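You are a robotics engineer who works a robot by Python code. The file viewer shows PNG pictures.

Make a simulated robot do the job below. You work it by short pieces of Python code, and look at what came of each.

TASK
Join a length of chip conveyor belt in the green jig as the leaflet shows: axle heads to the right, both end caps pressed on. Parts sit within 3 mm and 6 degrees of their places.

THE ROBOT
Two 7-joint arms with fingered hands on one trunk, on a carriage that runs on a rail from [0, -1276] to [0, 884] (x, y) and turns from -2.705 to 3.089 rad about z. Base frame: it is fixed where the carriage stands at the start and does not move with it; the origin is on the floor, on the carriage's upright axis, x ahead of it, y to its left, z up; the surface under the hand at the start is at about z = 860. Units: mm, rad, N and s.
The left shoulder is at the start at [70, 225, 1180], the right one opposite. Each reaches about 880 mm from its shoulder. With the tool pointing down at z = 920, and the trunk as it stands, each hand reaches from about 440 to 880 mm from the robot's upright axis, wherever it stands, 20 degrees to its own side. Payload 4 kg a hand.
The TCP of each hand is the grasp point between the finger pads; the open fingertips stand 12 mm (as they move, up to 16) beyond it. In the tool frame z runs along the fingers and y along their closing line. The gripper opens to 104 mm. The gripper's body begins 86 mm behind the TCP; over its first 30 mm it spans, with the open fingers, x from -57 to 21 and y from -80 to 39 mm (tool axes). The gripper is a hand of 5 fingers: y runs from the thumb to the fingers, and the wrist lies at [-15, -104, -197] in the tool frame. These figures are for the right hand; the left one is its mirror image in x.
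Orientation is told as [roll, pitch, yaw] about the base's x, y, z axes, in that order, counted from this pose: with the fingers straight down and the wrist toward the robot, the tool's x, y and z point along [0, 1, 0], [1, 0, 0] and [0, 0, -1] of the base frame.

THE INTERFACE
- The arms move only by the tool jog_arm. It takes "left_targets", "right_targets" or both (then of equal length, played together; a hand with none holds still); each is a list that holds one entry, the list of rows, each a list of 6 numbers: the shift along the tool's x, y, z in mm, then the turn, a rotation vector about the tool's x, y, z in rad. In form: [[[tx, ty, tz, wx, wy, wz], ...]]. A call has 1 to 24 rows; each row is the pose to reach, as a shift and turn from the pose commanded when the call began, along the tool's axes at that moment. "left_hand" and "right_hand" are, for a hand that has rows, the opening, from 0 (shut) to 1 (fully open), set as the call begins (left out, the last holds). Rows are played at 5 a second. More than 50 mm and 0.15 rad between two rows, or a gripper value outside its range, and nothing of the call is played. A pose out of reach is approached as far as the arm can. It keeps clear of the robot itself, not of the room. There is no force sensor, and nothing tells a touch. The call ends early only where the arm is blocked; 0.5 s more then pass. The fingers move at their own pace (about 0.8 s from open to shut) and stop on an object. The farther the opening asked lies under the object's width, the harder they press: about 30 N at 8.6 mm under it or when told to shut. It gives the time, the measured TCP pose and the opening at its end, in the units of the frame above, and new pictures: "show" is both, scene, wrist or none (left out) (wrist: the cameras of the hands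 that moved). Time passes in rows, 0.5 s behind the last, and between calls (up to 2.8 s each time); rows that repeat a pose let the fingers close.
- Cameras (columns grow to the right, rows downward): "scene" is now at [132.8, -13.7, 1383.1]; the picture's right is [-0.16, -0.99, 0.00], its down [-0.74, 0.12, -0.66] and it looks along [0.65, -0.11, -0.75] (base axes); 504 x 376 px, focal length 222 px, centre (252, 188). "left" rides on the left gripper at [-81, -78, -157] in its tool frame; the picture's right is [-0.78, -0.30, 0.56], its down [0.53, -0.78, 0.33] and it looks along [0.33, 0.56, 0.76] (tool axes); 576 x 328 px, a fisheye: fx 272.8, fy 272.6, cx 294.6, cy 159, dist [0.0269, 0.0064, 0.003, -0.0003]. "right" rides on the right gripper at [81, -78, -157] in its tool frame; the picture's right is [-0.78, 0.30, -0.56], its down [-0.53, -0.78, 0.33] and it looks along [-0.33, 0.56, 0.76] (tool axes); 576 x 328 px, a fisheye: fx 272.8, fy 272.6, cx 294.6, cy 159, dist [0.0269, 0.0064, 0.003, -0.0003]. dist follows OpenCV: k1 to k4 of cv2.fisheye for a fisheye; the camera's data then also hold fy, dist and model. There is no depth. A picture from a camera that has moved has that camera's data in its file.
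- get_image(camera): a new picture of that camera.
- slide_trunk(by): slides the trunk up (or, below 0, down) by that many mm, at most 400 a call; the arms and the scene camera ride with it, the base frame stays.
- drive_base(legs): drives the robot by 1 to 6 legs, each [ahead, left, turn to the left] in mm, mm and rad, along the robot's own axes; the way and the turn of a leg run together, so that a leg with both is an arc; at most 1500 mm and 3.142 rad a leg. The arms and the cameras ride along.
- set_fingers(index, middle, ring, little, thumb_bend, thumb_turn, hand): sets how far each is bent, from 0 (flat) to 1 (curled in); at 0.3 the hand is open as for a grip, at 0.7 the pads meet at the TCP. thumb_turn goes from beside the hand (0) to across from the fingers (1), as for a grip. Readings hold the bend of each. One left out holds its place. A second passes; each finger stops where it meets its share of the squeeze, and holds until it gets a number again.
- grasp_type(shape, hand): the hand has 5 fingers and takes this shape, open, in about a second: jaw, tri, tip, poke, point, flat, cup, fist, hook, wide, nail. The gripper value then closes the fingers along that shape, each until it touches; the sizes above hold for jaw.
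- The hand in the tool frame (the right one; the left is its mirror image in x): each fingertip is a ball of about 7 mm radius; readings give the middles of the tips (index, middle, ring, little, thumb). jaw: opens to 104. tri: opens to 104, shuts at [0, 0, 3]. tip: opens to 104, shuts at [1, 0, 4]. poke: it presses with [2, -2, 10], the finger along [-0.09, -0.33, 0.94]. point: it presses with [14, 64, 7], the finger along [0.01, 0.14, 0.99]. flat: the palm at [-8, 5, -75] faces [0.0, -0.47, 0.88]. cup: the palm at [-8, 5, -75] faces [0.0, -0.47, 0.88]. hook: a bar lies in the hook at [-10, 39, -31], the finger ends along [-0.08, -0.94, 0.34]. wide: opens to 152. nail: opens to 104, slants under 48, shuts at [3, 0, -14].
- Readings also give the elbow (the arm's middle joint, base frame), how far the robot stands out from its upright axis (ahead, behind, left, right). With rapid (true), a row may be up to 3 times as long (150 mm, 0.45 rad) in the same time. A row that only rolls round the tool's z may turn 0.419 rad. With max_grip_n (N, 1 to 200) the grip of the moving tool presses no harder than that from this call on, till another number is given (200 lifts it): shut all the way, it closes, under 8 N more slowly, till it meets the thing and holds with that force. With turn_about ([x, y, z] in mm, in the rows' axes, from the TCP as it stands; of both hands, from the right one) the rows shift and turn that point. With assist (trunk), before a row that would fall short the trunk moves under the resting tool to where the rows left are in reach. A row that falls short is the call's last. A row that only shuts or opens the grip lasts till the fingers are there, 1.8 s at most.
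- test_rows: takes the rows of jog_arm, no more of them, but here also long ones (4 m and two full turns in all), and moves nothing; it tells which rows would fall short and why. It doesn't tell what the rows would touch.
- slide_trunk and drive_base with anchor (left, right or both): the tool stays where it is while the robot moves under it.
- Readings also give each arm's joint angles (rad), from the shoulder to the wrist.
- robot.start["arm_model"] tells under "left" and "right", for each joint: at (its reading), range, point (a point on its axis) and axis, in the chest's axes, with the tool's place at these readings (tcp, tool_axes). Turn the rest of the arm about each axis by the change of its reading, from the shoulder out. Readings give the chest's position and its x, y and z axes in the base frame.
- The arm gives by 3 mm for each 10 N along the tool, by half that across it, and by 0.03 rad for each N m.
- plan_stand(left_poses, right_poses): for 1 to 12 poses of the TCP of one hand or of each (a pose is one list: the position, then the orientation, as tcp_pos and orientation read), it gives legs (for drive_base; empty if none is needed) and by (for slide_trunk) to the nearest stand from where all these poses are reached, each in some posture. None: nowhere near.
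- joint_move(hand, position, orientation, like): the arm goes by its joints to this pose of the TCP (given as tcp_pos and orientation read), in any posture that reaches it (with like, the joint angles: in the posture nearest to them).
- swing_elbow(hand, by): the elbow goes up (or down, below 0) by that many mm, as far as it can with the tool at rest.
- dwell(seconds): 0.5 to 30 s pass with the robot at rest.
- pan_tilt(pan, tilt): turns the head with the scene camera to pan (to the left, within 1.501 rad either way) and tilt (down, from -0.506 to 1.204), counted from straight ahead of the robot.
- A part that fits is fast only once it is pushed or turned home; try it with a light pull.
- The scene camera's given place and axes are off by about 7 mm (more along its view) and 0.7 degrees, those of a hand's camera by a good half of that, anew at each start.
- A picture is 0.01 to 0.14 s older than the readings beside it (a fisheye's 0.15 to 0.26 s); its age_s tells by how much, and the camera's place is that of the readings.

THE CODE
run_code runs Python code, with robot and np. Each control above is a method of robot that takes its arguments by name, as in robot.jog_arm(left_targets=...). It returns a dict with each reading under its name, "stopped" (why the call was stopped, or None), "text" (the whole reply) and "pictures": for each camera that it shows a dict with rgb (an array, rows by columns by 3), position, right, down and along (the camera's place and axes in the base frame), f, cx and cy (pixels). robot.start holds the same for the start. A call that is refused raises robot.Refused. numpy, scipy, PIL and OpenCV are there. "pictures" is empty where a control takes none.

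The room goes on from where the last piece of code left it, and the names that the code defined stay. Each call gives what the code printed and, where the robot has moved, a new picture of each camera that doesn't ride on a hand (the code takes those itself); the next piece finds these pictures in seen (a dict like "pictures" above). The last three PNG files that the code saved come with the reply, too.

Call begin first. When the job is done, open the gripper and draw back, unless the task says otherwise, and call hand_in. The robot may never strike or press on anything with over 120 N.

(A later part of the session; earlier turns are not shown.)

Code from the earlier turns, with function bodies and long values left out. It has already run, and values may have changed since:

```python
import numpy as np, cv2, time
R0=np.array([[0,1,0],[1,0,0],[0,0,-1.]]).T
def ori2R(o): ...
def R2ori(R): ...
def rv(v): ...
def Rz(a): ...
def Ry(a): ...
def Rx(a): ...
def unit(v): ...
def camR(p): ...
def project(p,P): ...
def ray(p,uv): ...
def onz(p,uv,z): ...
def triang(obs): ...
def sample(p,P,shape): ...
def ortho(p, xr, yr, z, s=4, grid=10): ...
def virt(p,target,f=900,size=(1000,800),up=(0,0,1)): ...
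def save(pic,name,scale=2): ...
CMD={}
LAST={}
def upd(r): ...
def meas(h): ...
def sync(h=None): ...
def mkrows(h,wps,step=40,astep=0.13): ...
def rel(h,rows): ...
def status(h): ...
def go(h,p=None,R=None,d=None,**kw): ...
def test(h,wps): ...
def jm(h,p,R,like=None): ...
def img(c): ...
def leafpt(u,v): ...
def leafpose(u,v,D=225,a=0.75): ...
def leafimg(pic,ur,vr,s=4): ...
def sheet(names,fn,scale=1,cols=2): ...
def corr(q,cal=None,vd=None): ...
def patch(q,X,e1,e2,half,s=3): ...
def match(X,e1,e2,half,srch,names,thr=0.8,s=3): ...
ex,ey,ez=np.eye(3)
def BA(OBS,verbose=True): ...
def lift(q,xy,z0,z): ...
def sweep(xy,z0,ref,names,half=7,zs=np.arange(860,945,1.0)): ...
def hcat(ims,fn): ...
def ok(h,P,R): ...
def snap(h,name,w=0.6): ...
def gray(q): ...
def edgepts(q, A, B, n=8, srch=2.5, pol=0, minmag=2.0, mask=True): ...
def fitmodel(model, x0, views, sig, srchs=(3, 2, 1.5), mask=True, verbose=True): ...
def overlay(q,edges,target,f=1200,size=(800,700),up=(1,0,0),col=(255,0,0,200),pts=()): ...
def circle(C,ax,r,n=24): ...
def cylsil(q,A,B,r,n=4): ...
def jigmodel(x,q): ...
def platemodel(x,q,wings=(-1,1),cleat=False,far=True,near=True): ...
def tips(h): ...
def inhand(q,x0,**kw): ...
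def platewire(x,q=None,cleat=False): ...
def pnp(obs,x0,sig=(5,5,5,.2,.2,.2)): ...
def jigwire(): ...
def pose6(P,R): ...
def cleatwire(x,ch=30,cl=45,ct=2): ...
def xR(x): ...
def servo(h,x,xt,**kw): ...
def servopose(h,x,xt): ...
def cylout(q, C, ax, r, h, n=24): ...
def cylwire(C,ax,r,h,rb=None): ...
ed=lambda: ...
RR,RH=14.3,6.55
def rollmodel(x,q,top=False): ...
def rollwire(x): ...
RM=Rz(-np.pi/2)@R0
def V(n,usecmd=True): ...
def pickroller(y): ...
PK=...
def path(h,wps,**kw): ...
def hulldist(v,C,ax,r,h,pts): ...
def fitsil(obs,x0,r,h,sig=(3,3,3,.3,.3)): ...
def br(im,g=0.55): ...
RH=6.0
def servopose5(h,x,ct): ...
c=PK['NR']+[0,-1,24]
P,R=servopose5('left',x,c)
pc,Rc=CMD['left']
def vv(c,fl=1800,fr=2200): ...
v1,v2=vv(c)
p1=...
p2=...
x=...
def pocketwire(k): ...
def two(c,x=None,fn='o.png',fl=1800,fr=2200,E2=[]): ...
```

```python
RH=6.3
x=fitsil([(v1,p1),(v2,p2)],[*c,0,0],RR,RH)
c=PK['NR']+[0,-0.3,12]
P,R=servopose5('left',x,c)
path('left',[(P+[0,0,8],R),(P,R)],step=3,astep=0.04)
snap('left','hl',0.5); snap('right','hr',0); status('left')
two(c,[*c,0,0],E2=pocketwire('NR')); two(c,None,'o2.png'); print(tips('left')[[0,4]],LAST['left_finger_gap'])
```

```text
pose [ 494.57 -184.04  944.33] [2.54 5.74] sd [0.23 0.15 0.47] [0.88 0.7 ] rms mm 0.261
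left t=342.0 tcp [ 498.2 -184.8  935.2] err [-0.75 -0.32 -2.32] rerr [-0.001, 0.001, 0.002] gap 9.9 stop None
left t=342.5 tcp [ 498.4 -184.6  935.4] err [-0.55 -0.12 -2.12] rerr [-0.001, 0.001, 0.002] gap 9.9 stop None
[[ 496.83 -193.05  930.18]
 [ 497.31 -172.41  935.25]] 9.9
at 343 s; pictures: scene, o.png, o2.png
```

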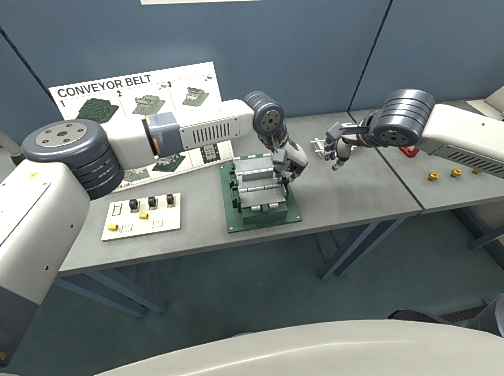

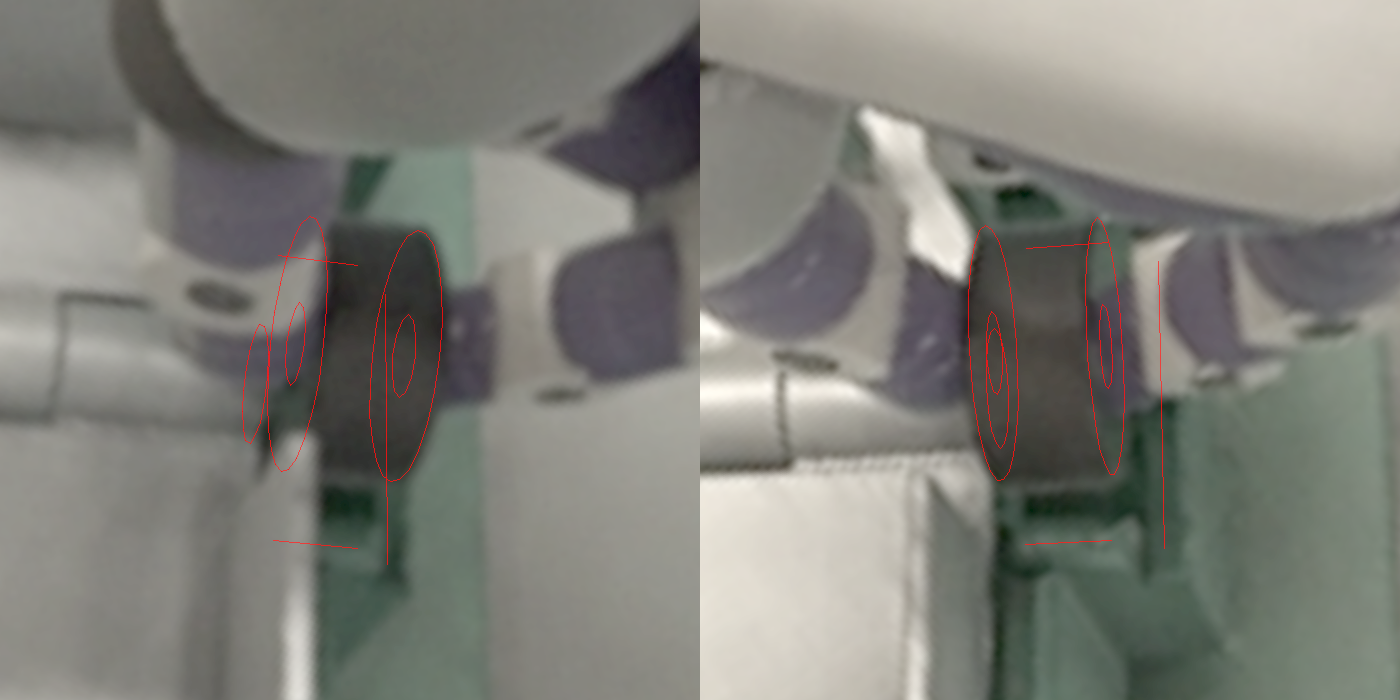

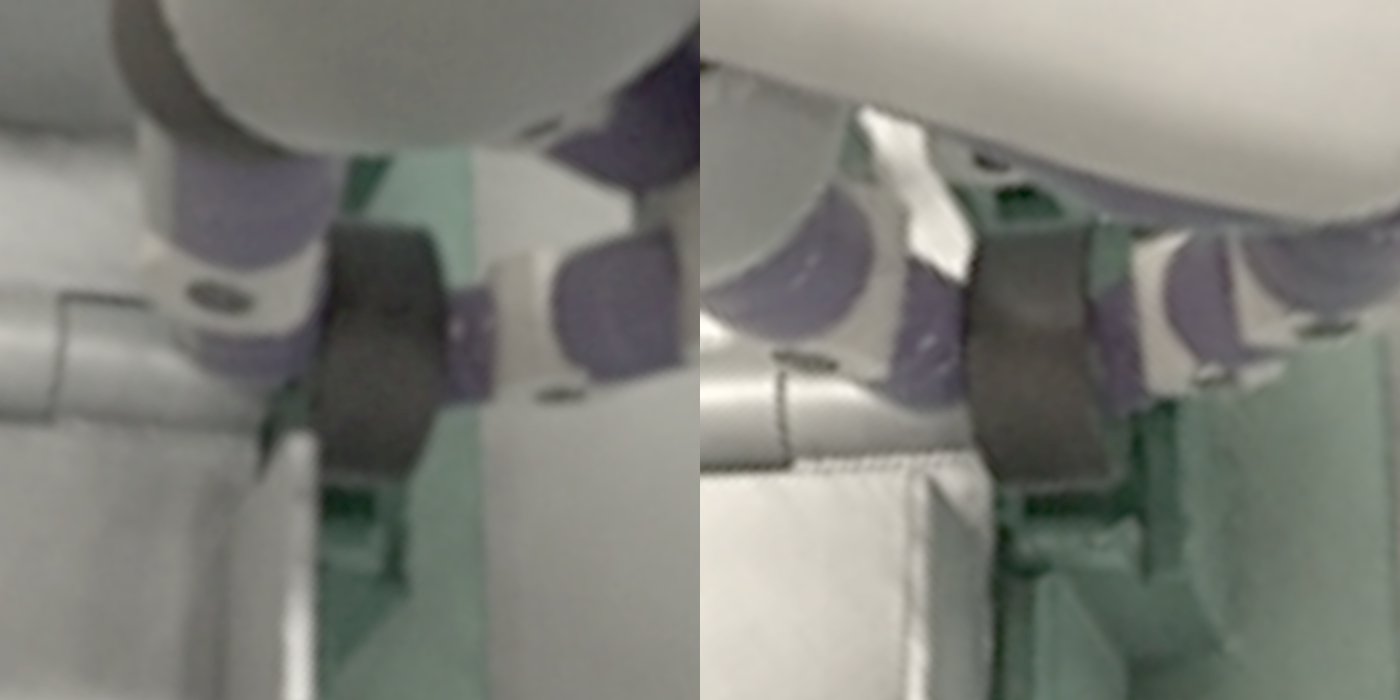

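```python
go('left',d=[0,0,-2],quiet=True)
upd(robot.dwell(seconds=0.5)); status('left')
pc,Rc=CMD['left']; path('left',[(pc,Rc)]*3,grip=0.165)
snap('left','hl',0.5); snap('right','hr',0)
c=PK['NR']
two(c,[*c,0,0],E2=pocketwire('NR')); two(c,None,'o2.png'); print(tips('left')[[0,4]],LAST['left_finger_gap'])
```

```text
left t=343.6 tcp [ 497.4 -184.   935.6] err [-1.55  0.48  0.08] rerr [-0.001, -0.001, 0.004] gap 10.0 stop None
left t=345.1 tcp [ 497.2 -184.2  935.2] err [-1.75  0.28 -0.32] rerr [-0.001, 0.001, 0.004] gap 18.5 stop None
[[ 496.41 -196.49  928.71]
 [ 496.04 -168.6   935.83]] 18.0
at 346 s; pictures: scene, o.png, o2.png
```

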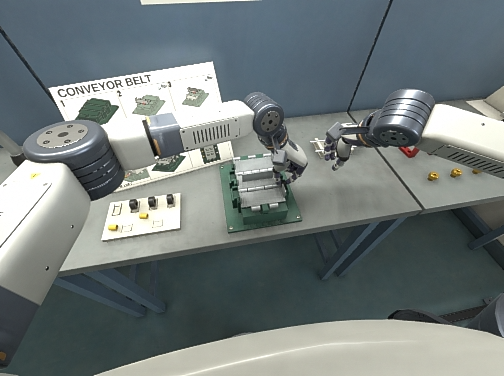

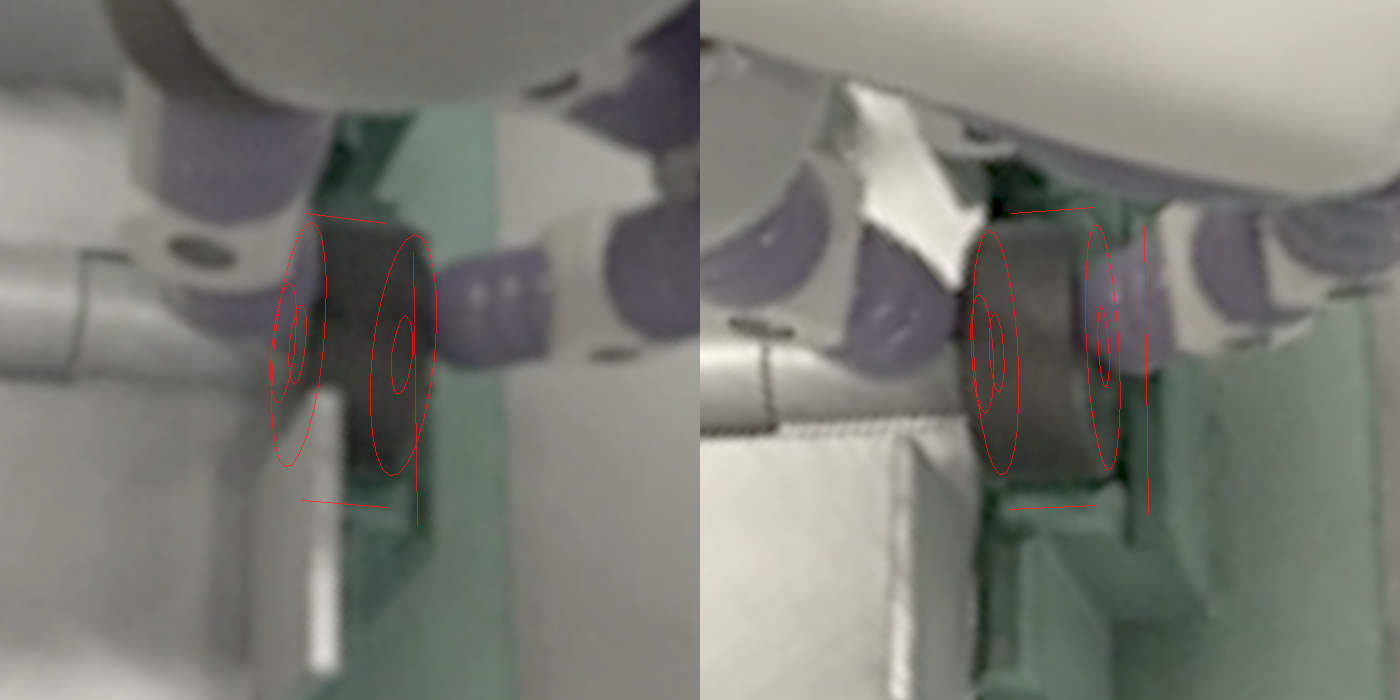

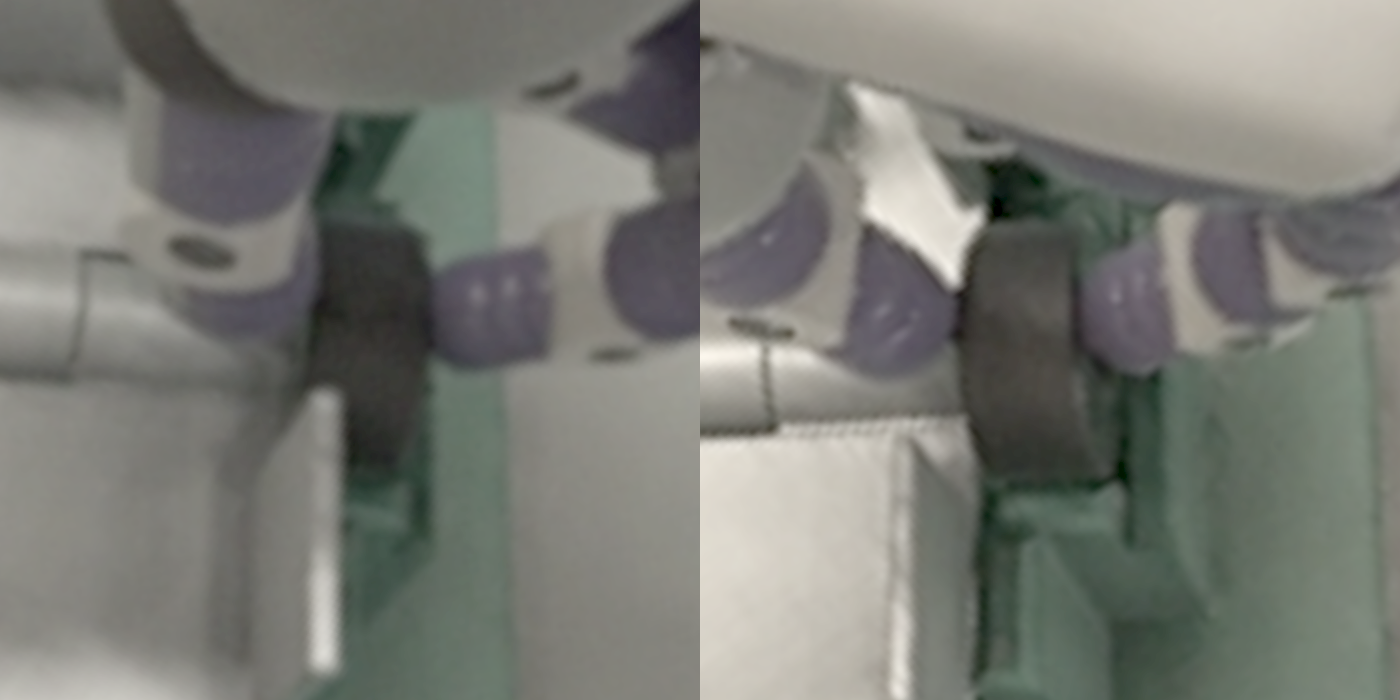

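```python
pc,Rc=CMD['left']; path('left',[(pc+[0,0,2],Rc)]*2,grip=0.22,quiet=True)
go('left',d=[0,0,55],step=12,quiet=True)
go('left',[527,100,1000],RM,quiet=True)
RS=Rz(np.pi/2)@Ry(-0.7)@R0
assert ok('right',[600,-260,960],RS)
go('right',[560,-300,1000],Rz(0.8)@R0,quiet=True)
go('right',[600,-260,960],RS)
q=snap('right','s1'); save(q,'right.png',2)
c=np.array([527,-190,919.]); 
br(overlay(V('s1'),rollwire([*PK['NR'],0,0]),c,1600,(1100,700),up=(0,0,1))).save('o.png')
br(overlay(V('s1'),[],c,1600,(1100,700),up=(0,0,1))).save('o2.png')
```

```text
right t=354.3 tcp [ 599.4 -259.8  957.6] err [-0.6  0.2 -2.4] rerr [0.001, 0.002, 0.005] gap 20.2 stop None
at 355 s; pictures: scene, right.png, o.png, o2.png
```

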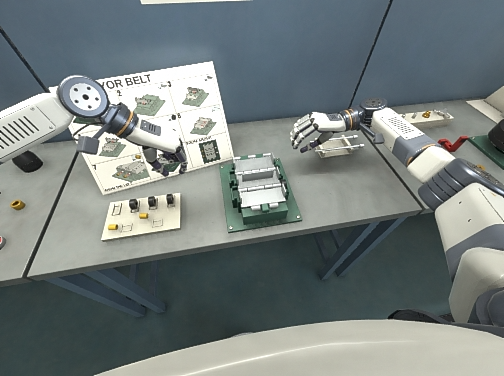

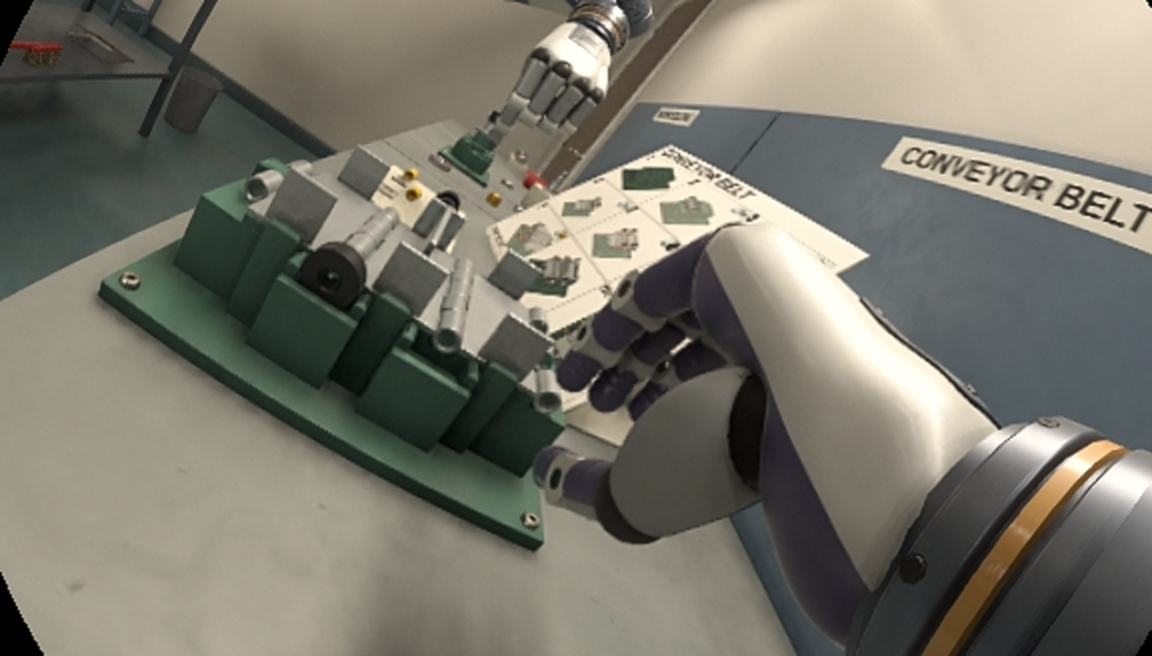

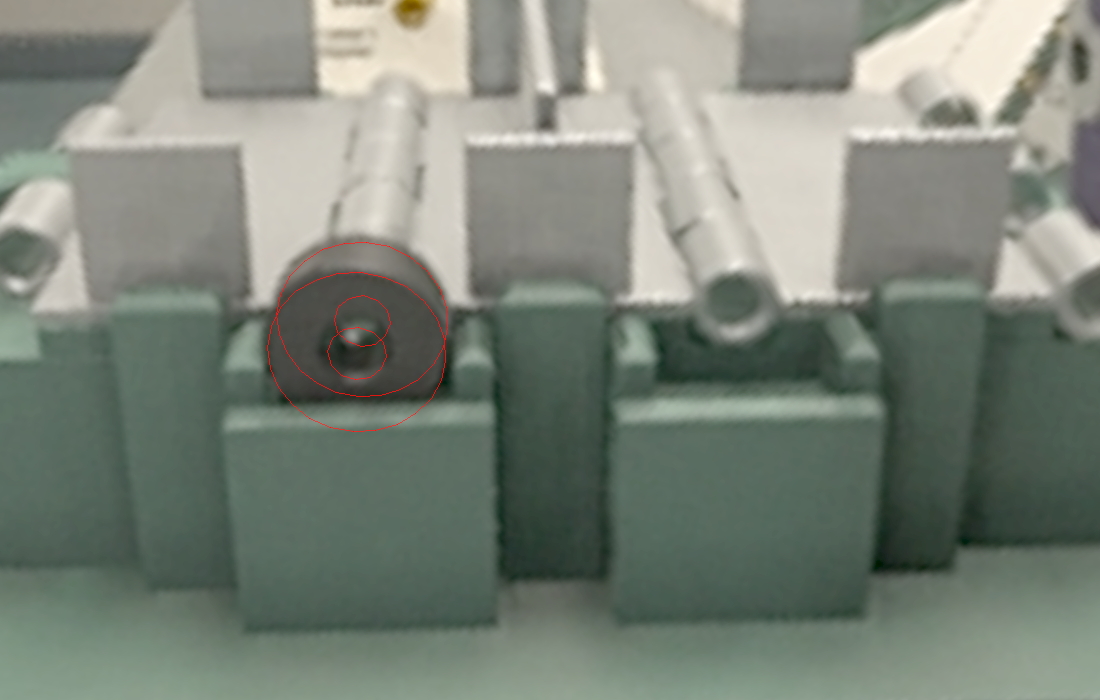

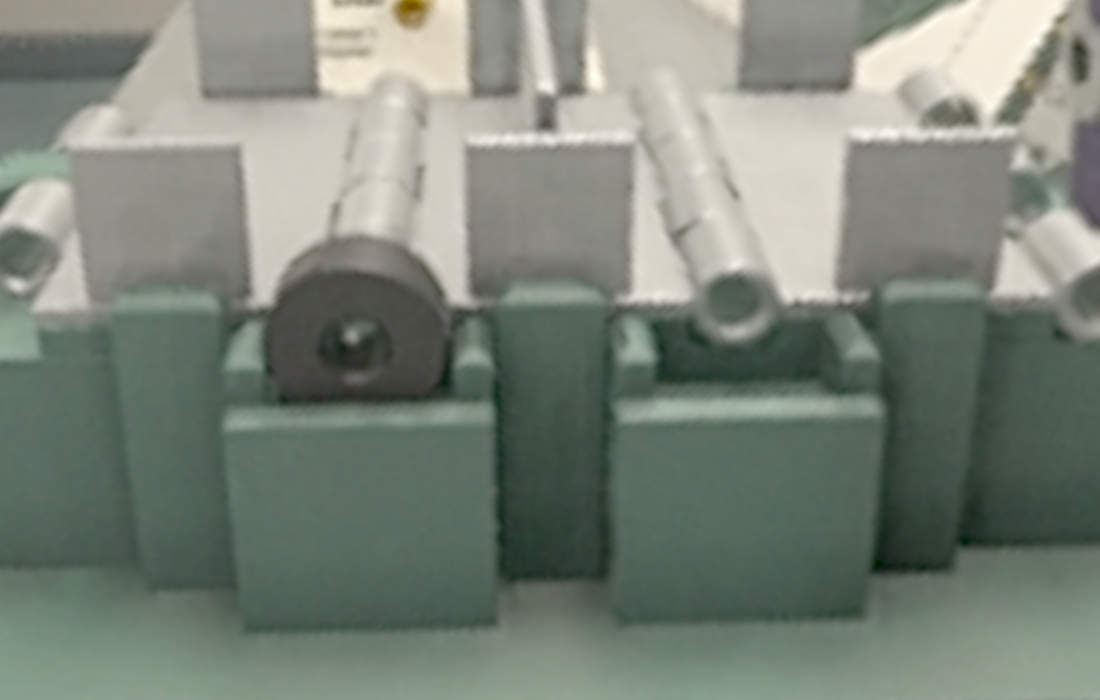

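```python
def pickroller(h,y,R,dy):
    C=np.array([527.6,y,886.0])
    G=C+[0.5,dy,8.5]
    go(h,G+[0,0,45],R,grip=0.22,quiet=True)
    go(h,G,R,step=9,quiet=True)
    upd(robot.dwell(seconds=0.5)); status(h)
    path(h,[(G,R)]*6,grip=0.03,max_grip_n=6,quiet=True); status(h); print(tips(h)[[0,4]]-C)
    snap(h,'g',0.5)
    go(h,d=[0,0,25],step=6,quiet=True)
    snap(h,'g2',0.5); status(h); print(tips(h)[[0,4]]-C-[0,0,25])
    hcat([br(overlay(V('g'),rollwire([*C,0,0]),C,1800,(700,700))),br(overlay(V('g2'),rollwire([*(C+[0,0,25]),0,0]),C+[0,0,25],1800,(700,700)))],'g.png')
    return G-C
go('right',[560,-310,1010],Rz(0.8)@R0,quiet=True); go('right',[550,-305,1000],R0,quiet=True)
RG=Rx(0.17)@RM
off=pickroller('left',239.0,RG,-0.8)
```

```text
left t=361.9 tcp [526.6 237.7 892.8] err [-1.5 -0.5 -1.7] rerr [-0.006, -0.004, 0.0] gap 23.2 stop None
left t=363.6 tcp [526.6 237.8 892.7] err [-1.5 -0.4 -1.8] rerr [-0.006, -0.002, 0.0] gap 9.2 stop None
[[ -1.18 -11.19   0.89]
 [ -1.5    8.4    6.87]]
left t=366.1 tcp [527.1 240.1 917.8] err [-1.   1.9 -1.7] rerr [-0.006, -0.004, 0.0] gap 9.2 stop None
[[-0.88 -8.11  2.44]
 [-1.5  10.01  5.64]]
at 366 s; pictures: scene, g.png
```

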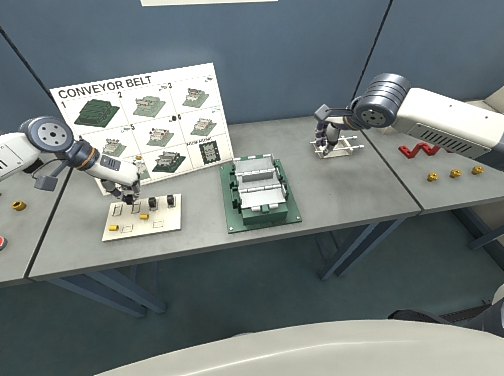

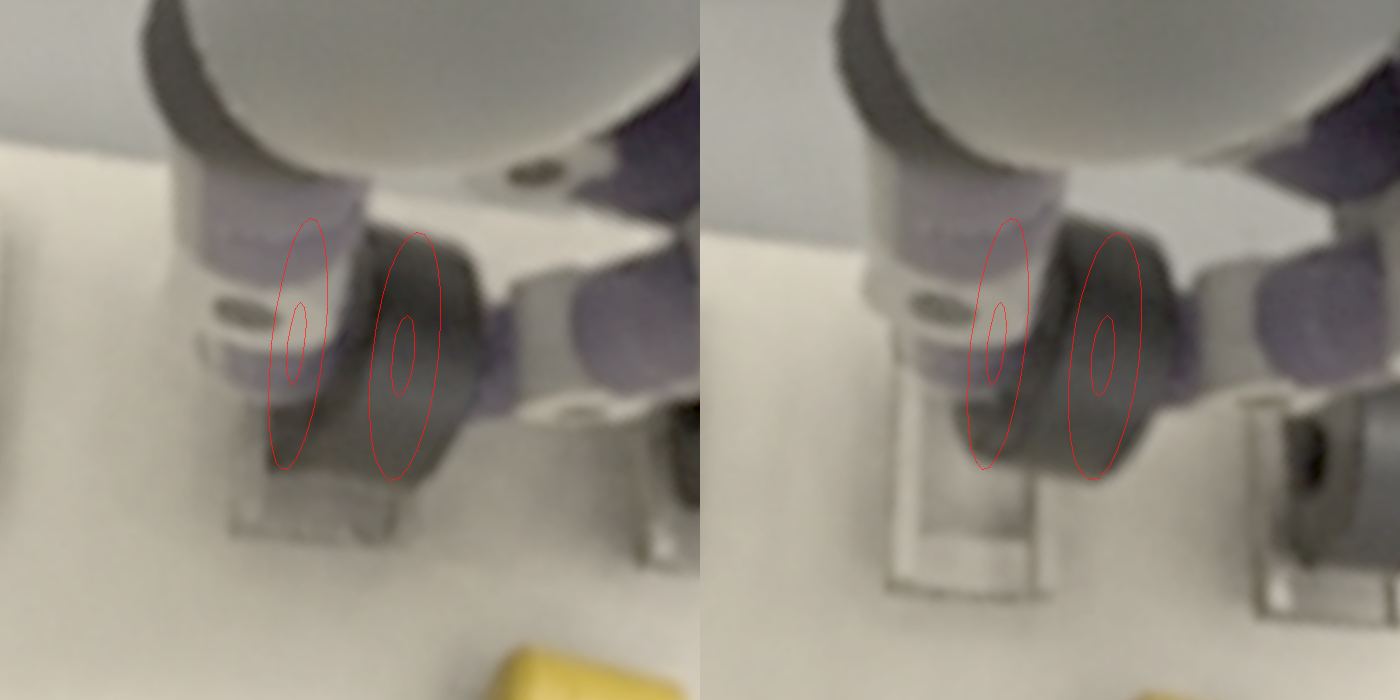

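```python
c=PK['FR']+[0,-0.3,30]
R=Rx(0.03)@RM; P=c+[1,-1,5.5]
assert ok('left',P,R)
pc,Rc=CMD['left']
path('left',[(pc+[0,0,70],Rc),(P+[0,0,40],R)],step=25,astep=0.08,quiet=True)
go('left',P,R,step=8)
snap('left','hl',0.5); snap('right','hr',0)
two(c,[*c,0,0],E2=pocketwire('FR')); two(c,None,'o2.png'); print(tips('left')[[0,4]]-c,LAST['left_finger_gap'])
```

```text
left t=372.0 tcp [ 560.3 -183.5  954.1] err [-0.2  1.8 -0.4] rerr [-0.0, -0.004, -0.001] gap 9.1 stop None
[[-0.3  -7.81  2.24]
 [-0.38  9.38  2.86]] 9.1
at 373 s; pictures: scene, o.png, o2.png
```

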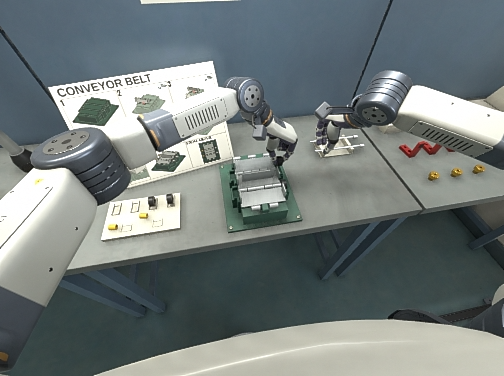

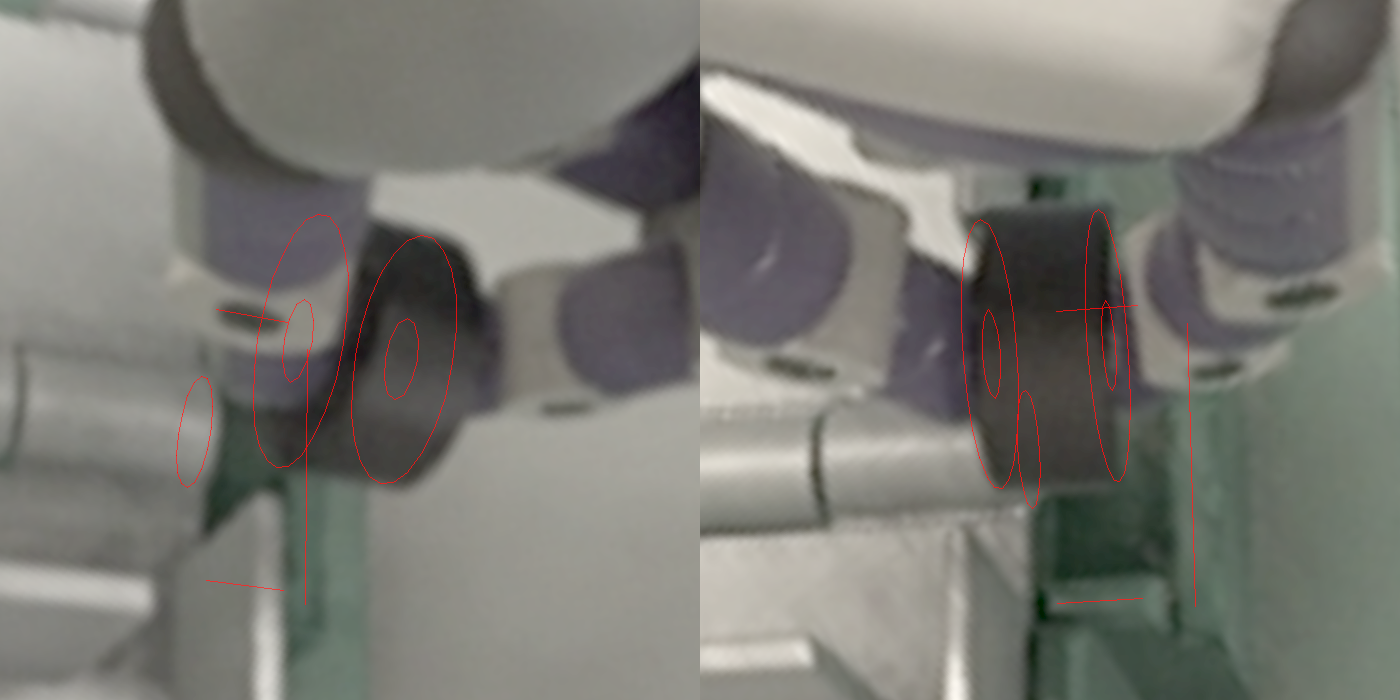

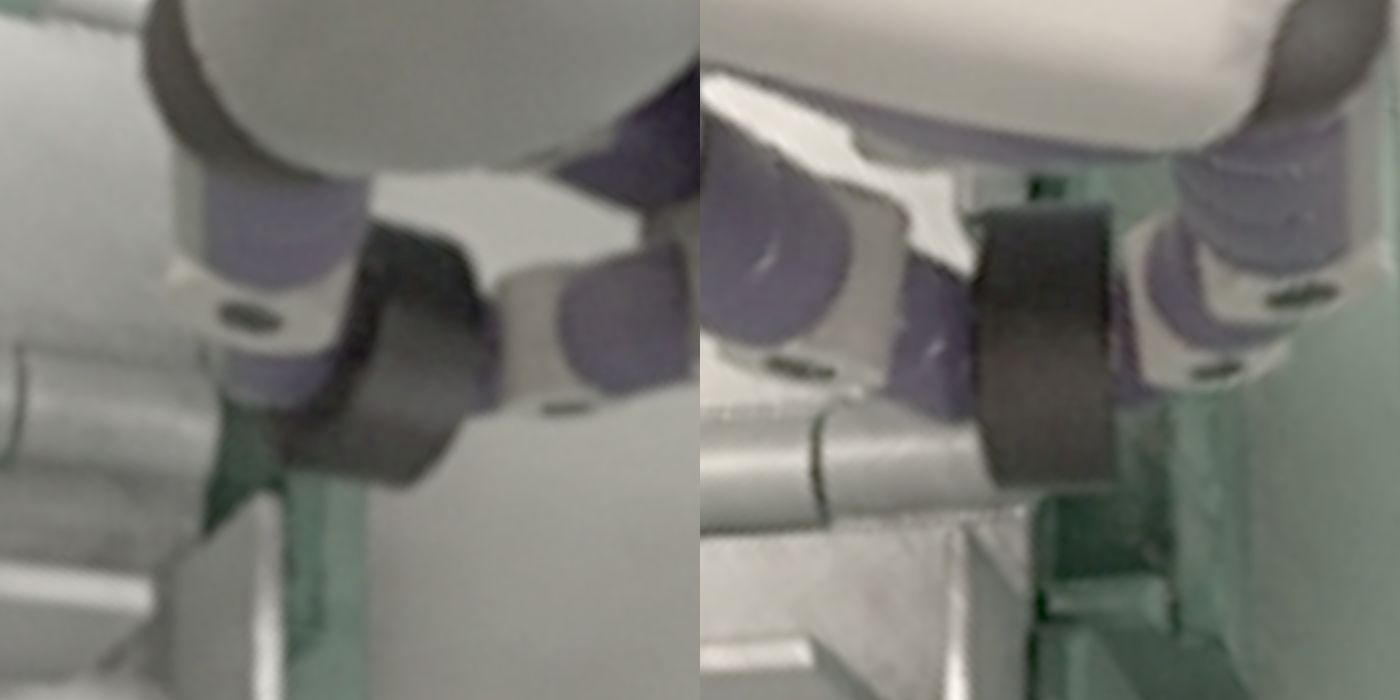

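```python
v1,v2=vv(c)
p1=[(385,222),(420,232),(450,240),(470,265),(478,295),(462,425),(445,455),(425,480),(400,489),(350,480),(300,470),(278,460)]
p2=[(a-700,b) for a,b in [(995,209),(1050,206),(1100,205),(1111,230),(1110,280),(1116,430),(1115,470),(1100,484),(1050,486),(1005,487),(985,462),(976,400),(974,300),(980,235)]]
x=fitsil([(v1,p1),(v2,p2)],[*c,0,0],RR,RH)
print((tips('left')[[0,4]]-x[:3])@Rz(x[3])@Rx(x[4]))
two(c,x,'o1.png')
c=PK['FR']+[0,-0.3,17]
P,R=servopose5('left',x,c)
path('left',[(P+[0,0,8],R),(P,R)],step=3,astep=0.04)
snap('left','hl',0.5); snap('right','hr',0); status('left')
two(c,[*c,0,0],E2=pocketwire('FR')); two(c,None,'o2.png'); print(tips('left')[[0,4]],LAST['left_finger_gap'])
```

```text
pose [ 558.37 -184.81  951.95] [0.32 6.79] sd [0.19 0.12 0.36] [0.75 0.68] rms mm 0.264
[[ 0.79 -7.34  0.16]
 [ 0.8   9.8  -1.26]]
left t=374.0 tcp [ 561.1 -183.6  939.6] err [-0.52  0.9   1.01] rerr [0.001, 0.001, 0.0] gap 9.1 stop None
left t=374.5 tcp [ 561.  -183.3  939.6] err [-0.62  1.2   1.01] rerr [0.001, 0.001, 0.0] gap 9.1 stop None
[[ 560.05 -192.1   937.67]
 [ 560.04 -174.96  936.25]] 9.1
at 374 s; pictures: scene, o1.png, o.png, o2.png
```

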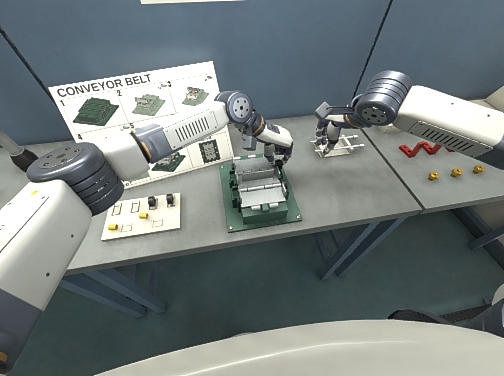

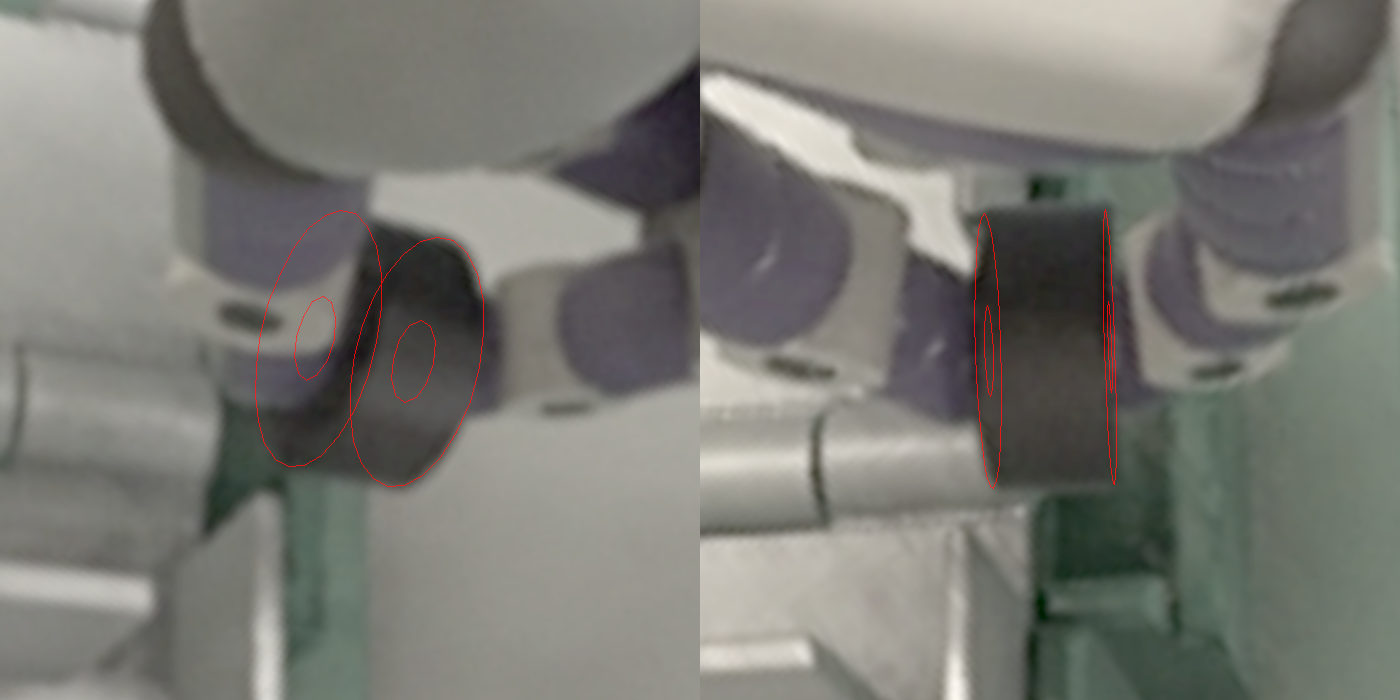

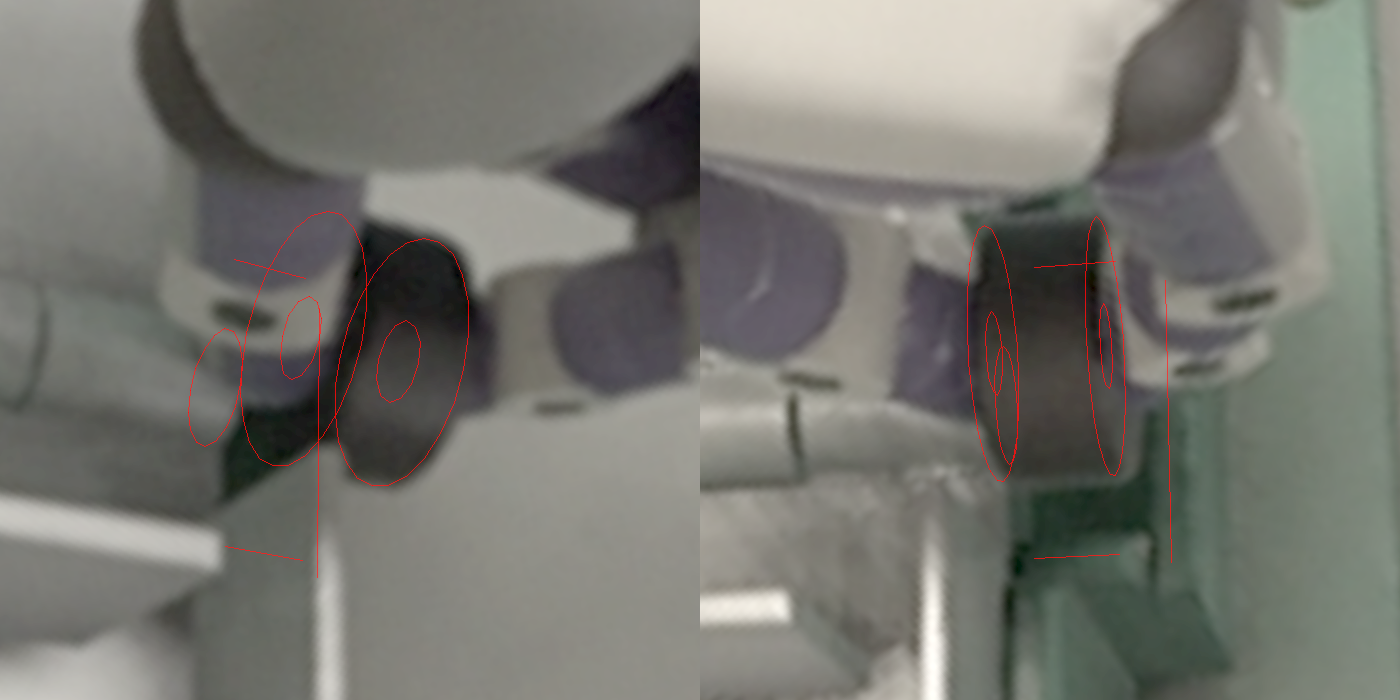

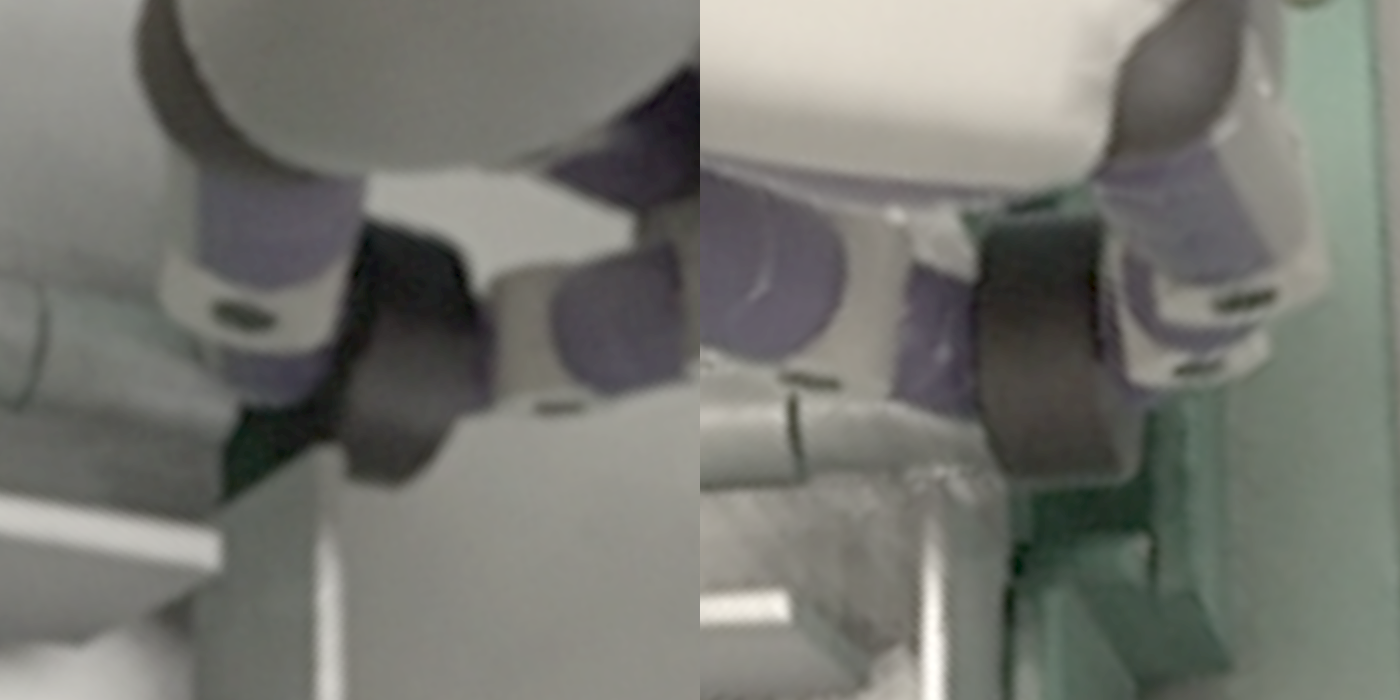

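```python
go('left',d=[0,0.6,-1],quiet=True)
upd(robot.dwell(seconds=0.5)); status('left')
pc,Rc=CMD['left']; path('left',[(pc,Rc)]*3,grip=0.165)
snap('left','hl',0.5); snap('right','hr',0)
c=PK['FR']
two(c,[*c,0,0],E2=pocketwire('FR')); two(c,None,'o2.png'); print(tips('left')[[0,4]],LAST['left_finger_gap'])
```

```text
left t=375.2 tcp [ 561.  -183.2  939.5] err [-0.62  0.7   1.91] rerr [0.001, 0.001, 0.0] gap 9.2 stop None
left t=376.6 tcp [ 560.8 -183.3  939. ] err [-0.82  0.6   1.41] rerr [0.001, 0.001, 0.0] gap 19.2 stop None
[[ 558.73 -196.72  937.61]
 [ 559.86 -170.51  936.63]] 19.6
at 377 s; pictures: scene, o.png, o2.png
```

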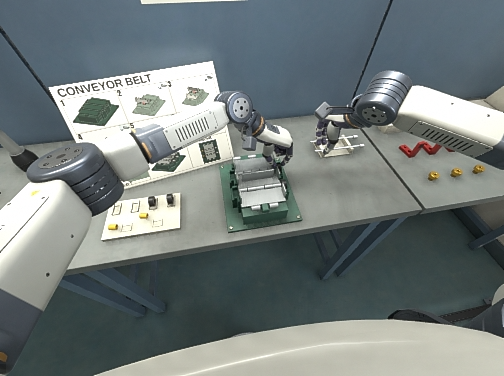

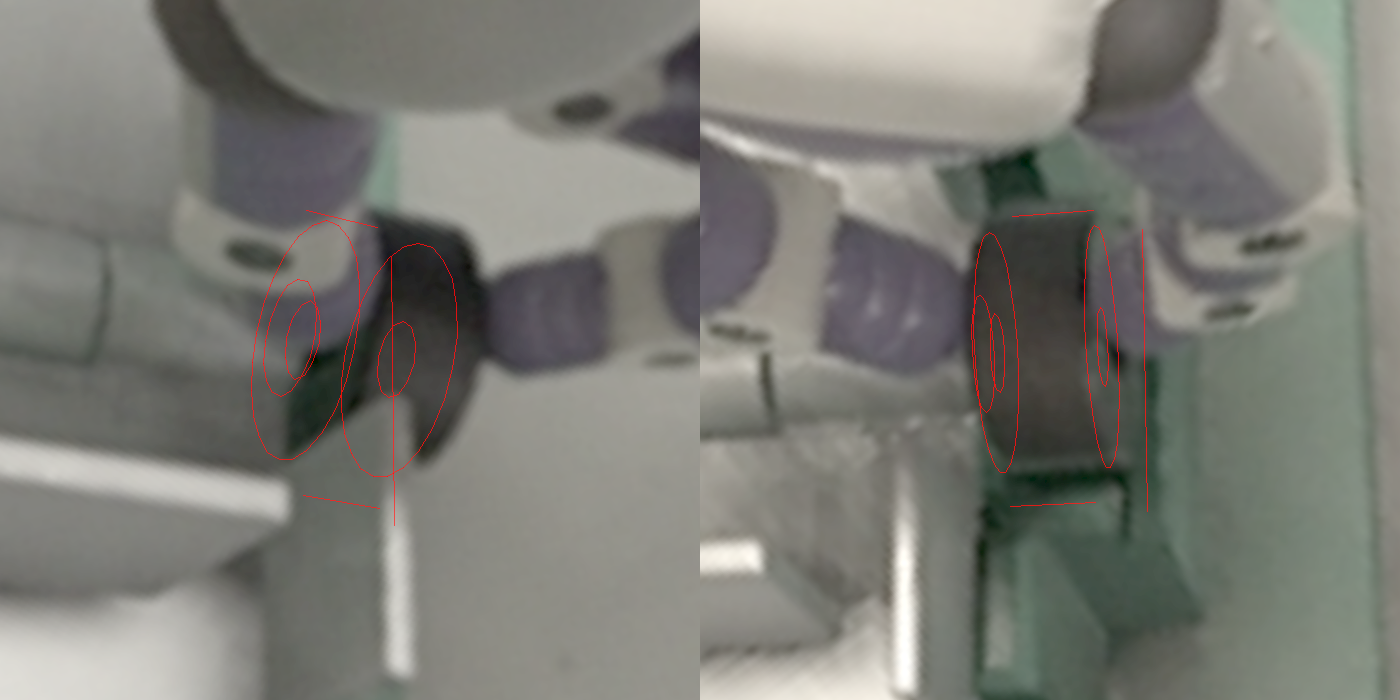

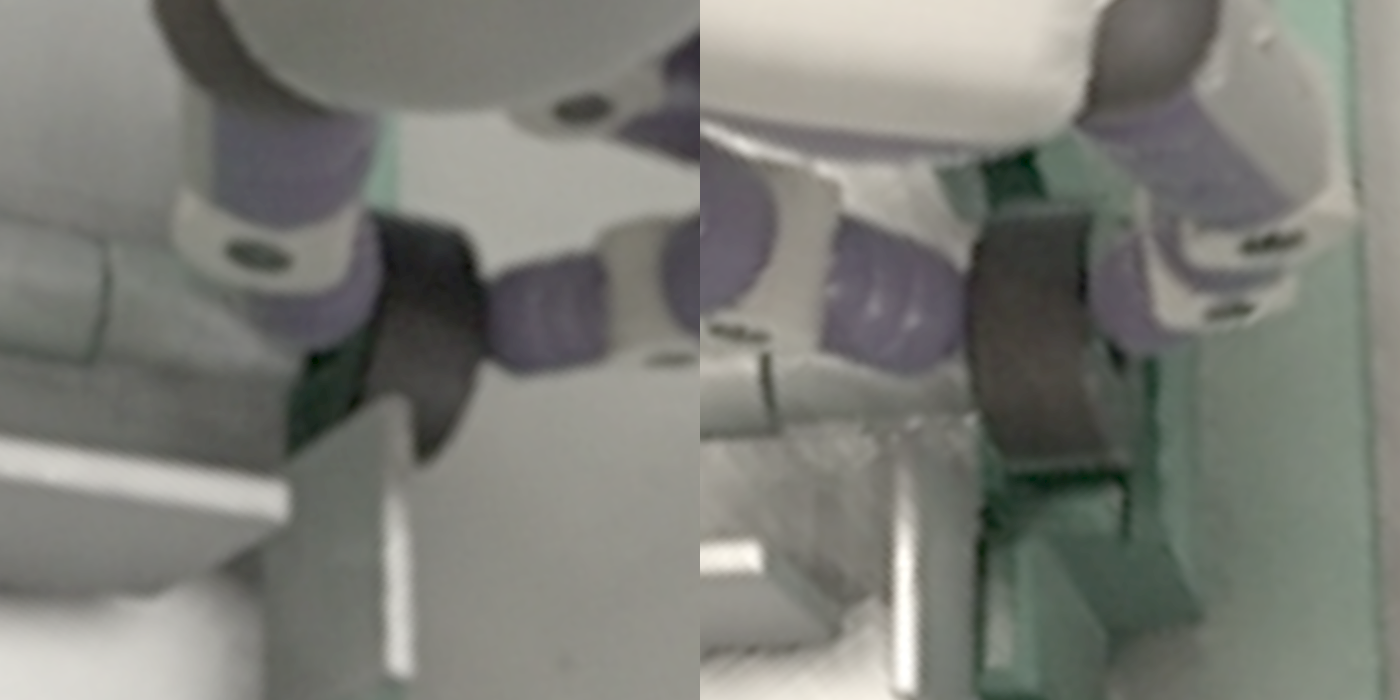

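```python
v1,v2=vv(c)
p1=[(385,212),(420,217),(450,222),(472,240),(484,280),(480,370),(465,415),(445,448),(428,464)]
p2=[(a-700,b) for a,b in [(1000,217),(1040,216),(1085,213),(980,235),(970,280),(970,340),(978,400),(992,445),(1010,467),(1060,466),(1115,463)]]
x=fitsil([(v1,p1),(v2,p2)],[*(c+[0,0,4]),0,0],RR,RH)
two(c,x,E2=pocketwire('FR'))
```

```text
pose [ 559.05 -185.46  924.26] [-1.12 -4.03] sd [0.18 0.38 0.28] [1.22 2.09] rms mm 0.33899999999999997
at 377 s; pictures: o.png
```

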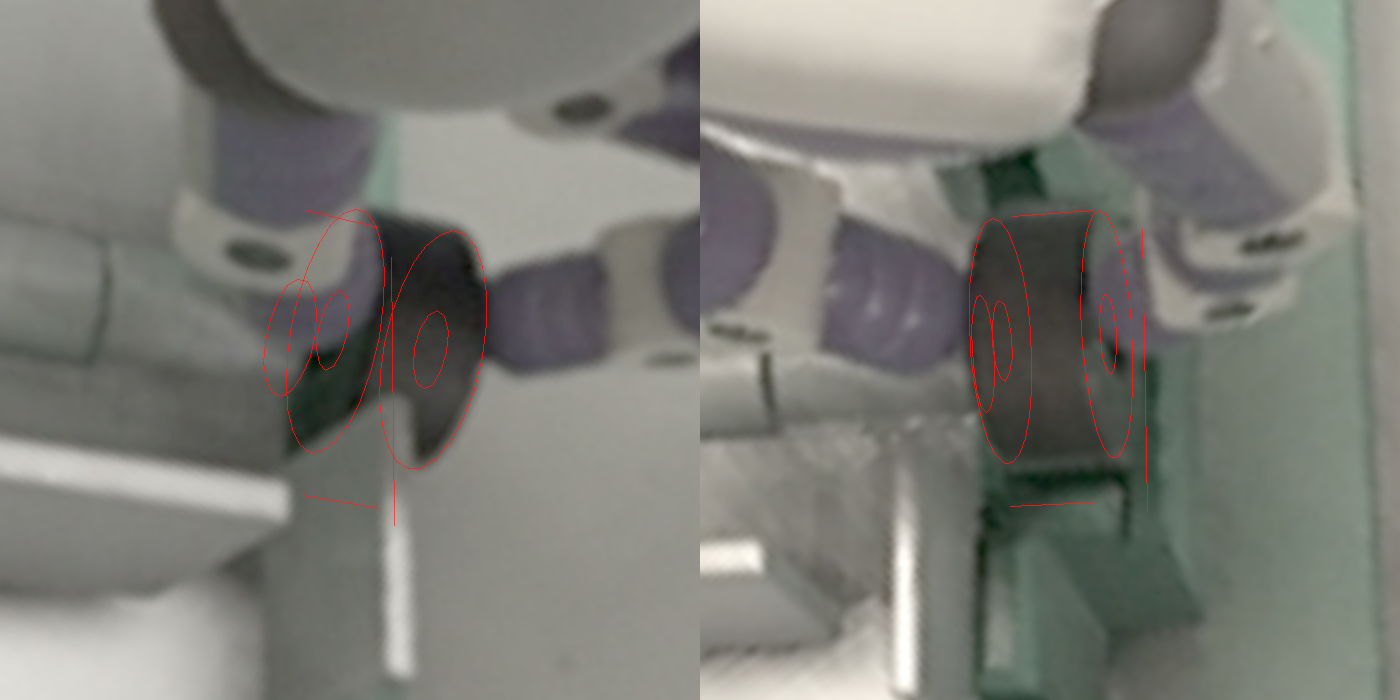

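```python
pc,Rc=CMD['left']; path('left',[(pc+[0,0,1],Rc)]*2,grip=0.22,quiet=True)
go('left',d=[0,0,15],step=3,quiet=True)
go('left',d=[0,0,35],step=12,quiet=True)
go('left',[520,-100,1000],RM,quiet=True)
snap('left','hl',0.5); snap('right','hr',0)
two(c,[*c,0,0],E2=pocketwire('FR'),fl=2400); two(c,None,'o2.png',fl=2400)
```

```text
at 383 s; pictures: scene, o.png, o2.png
```

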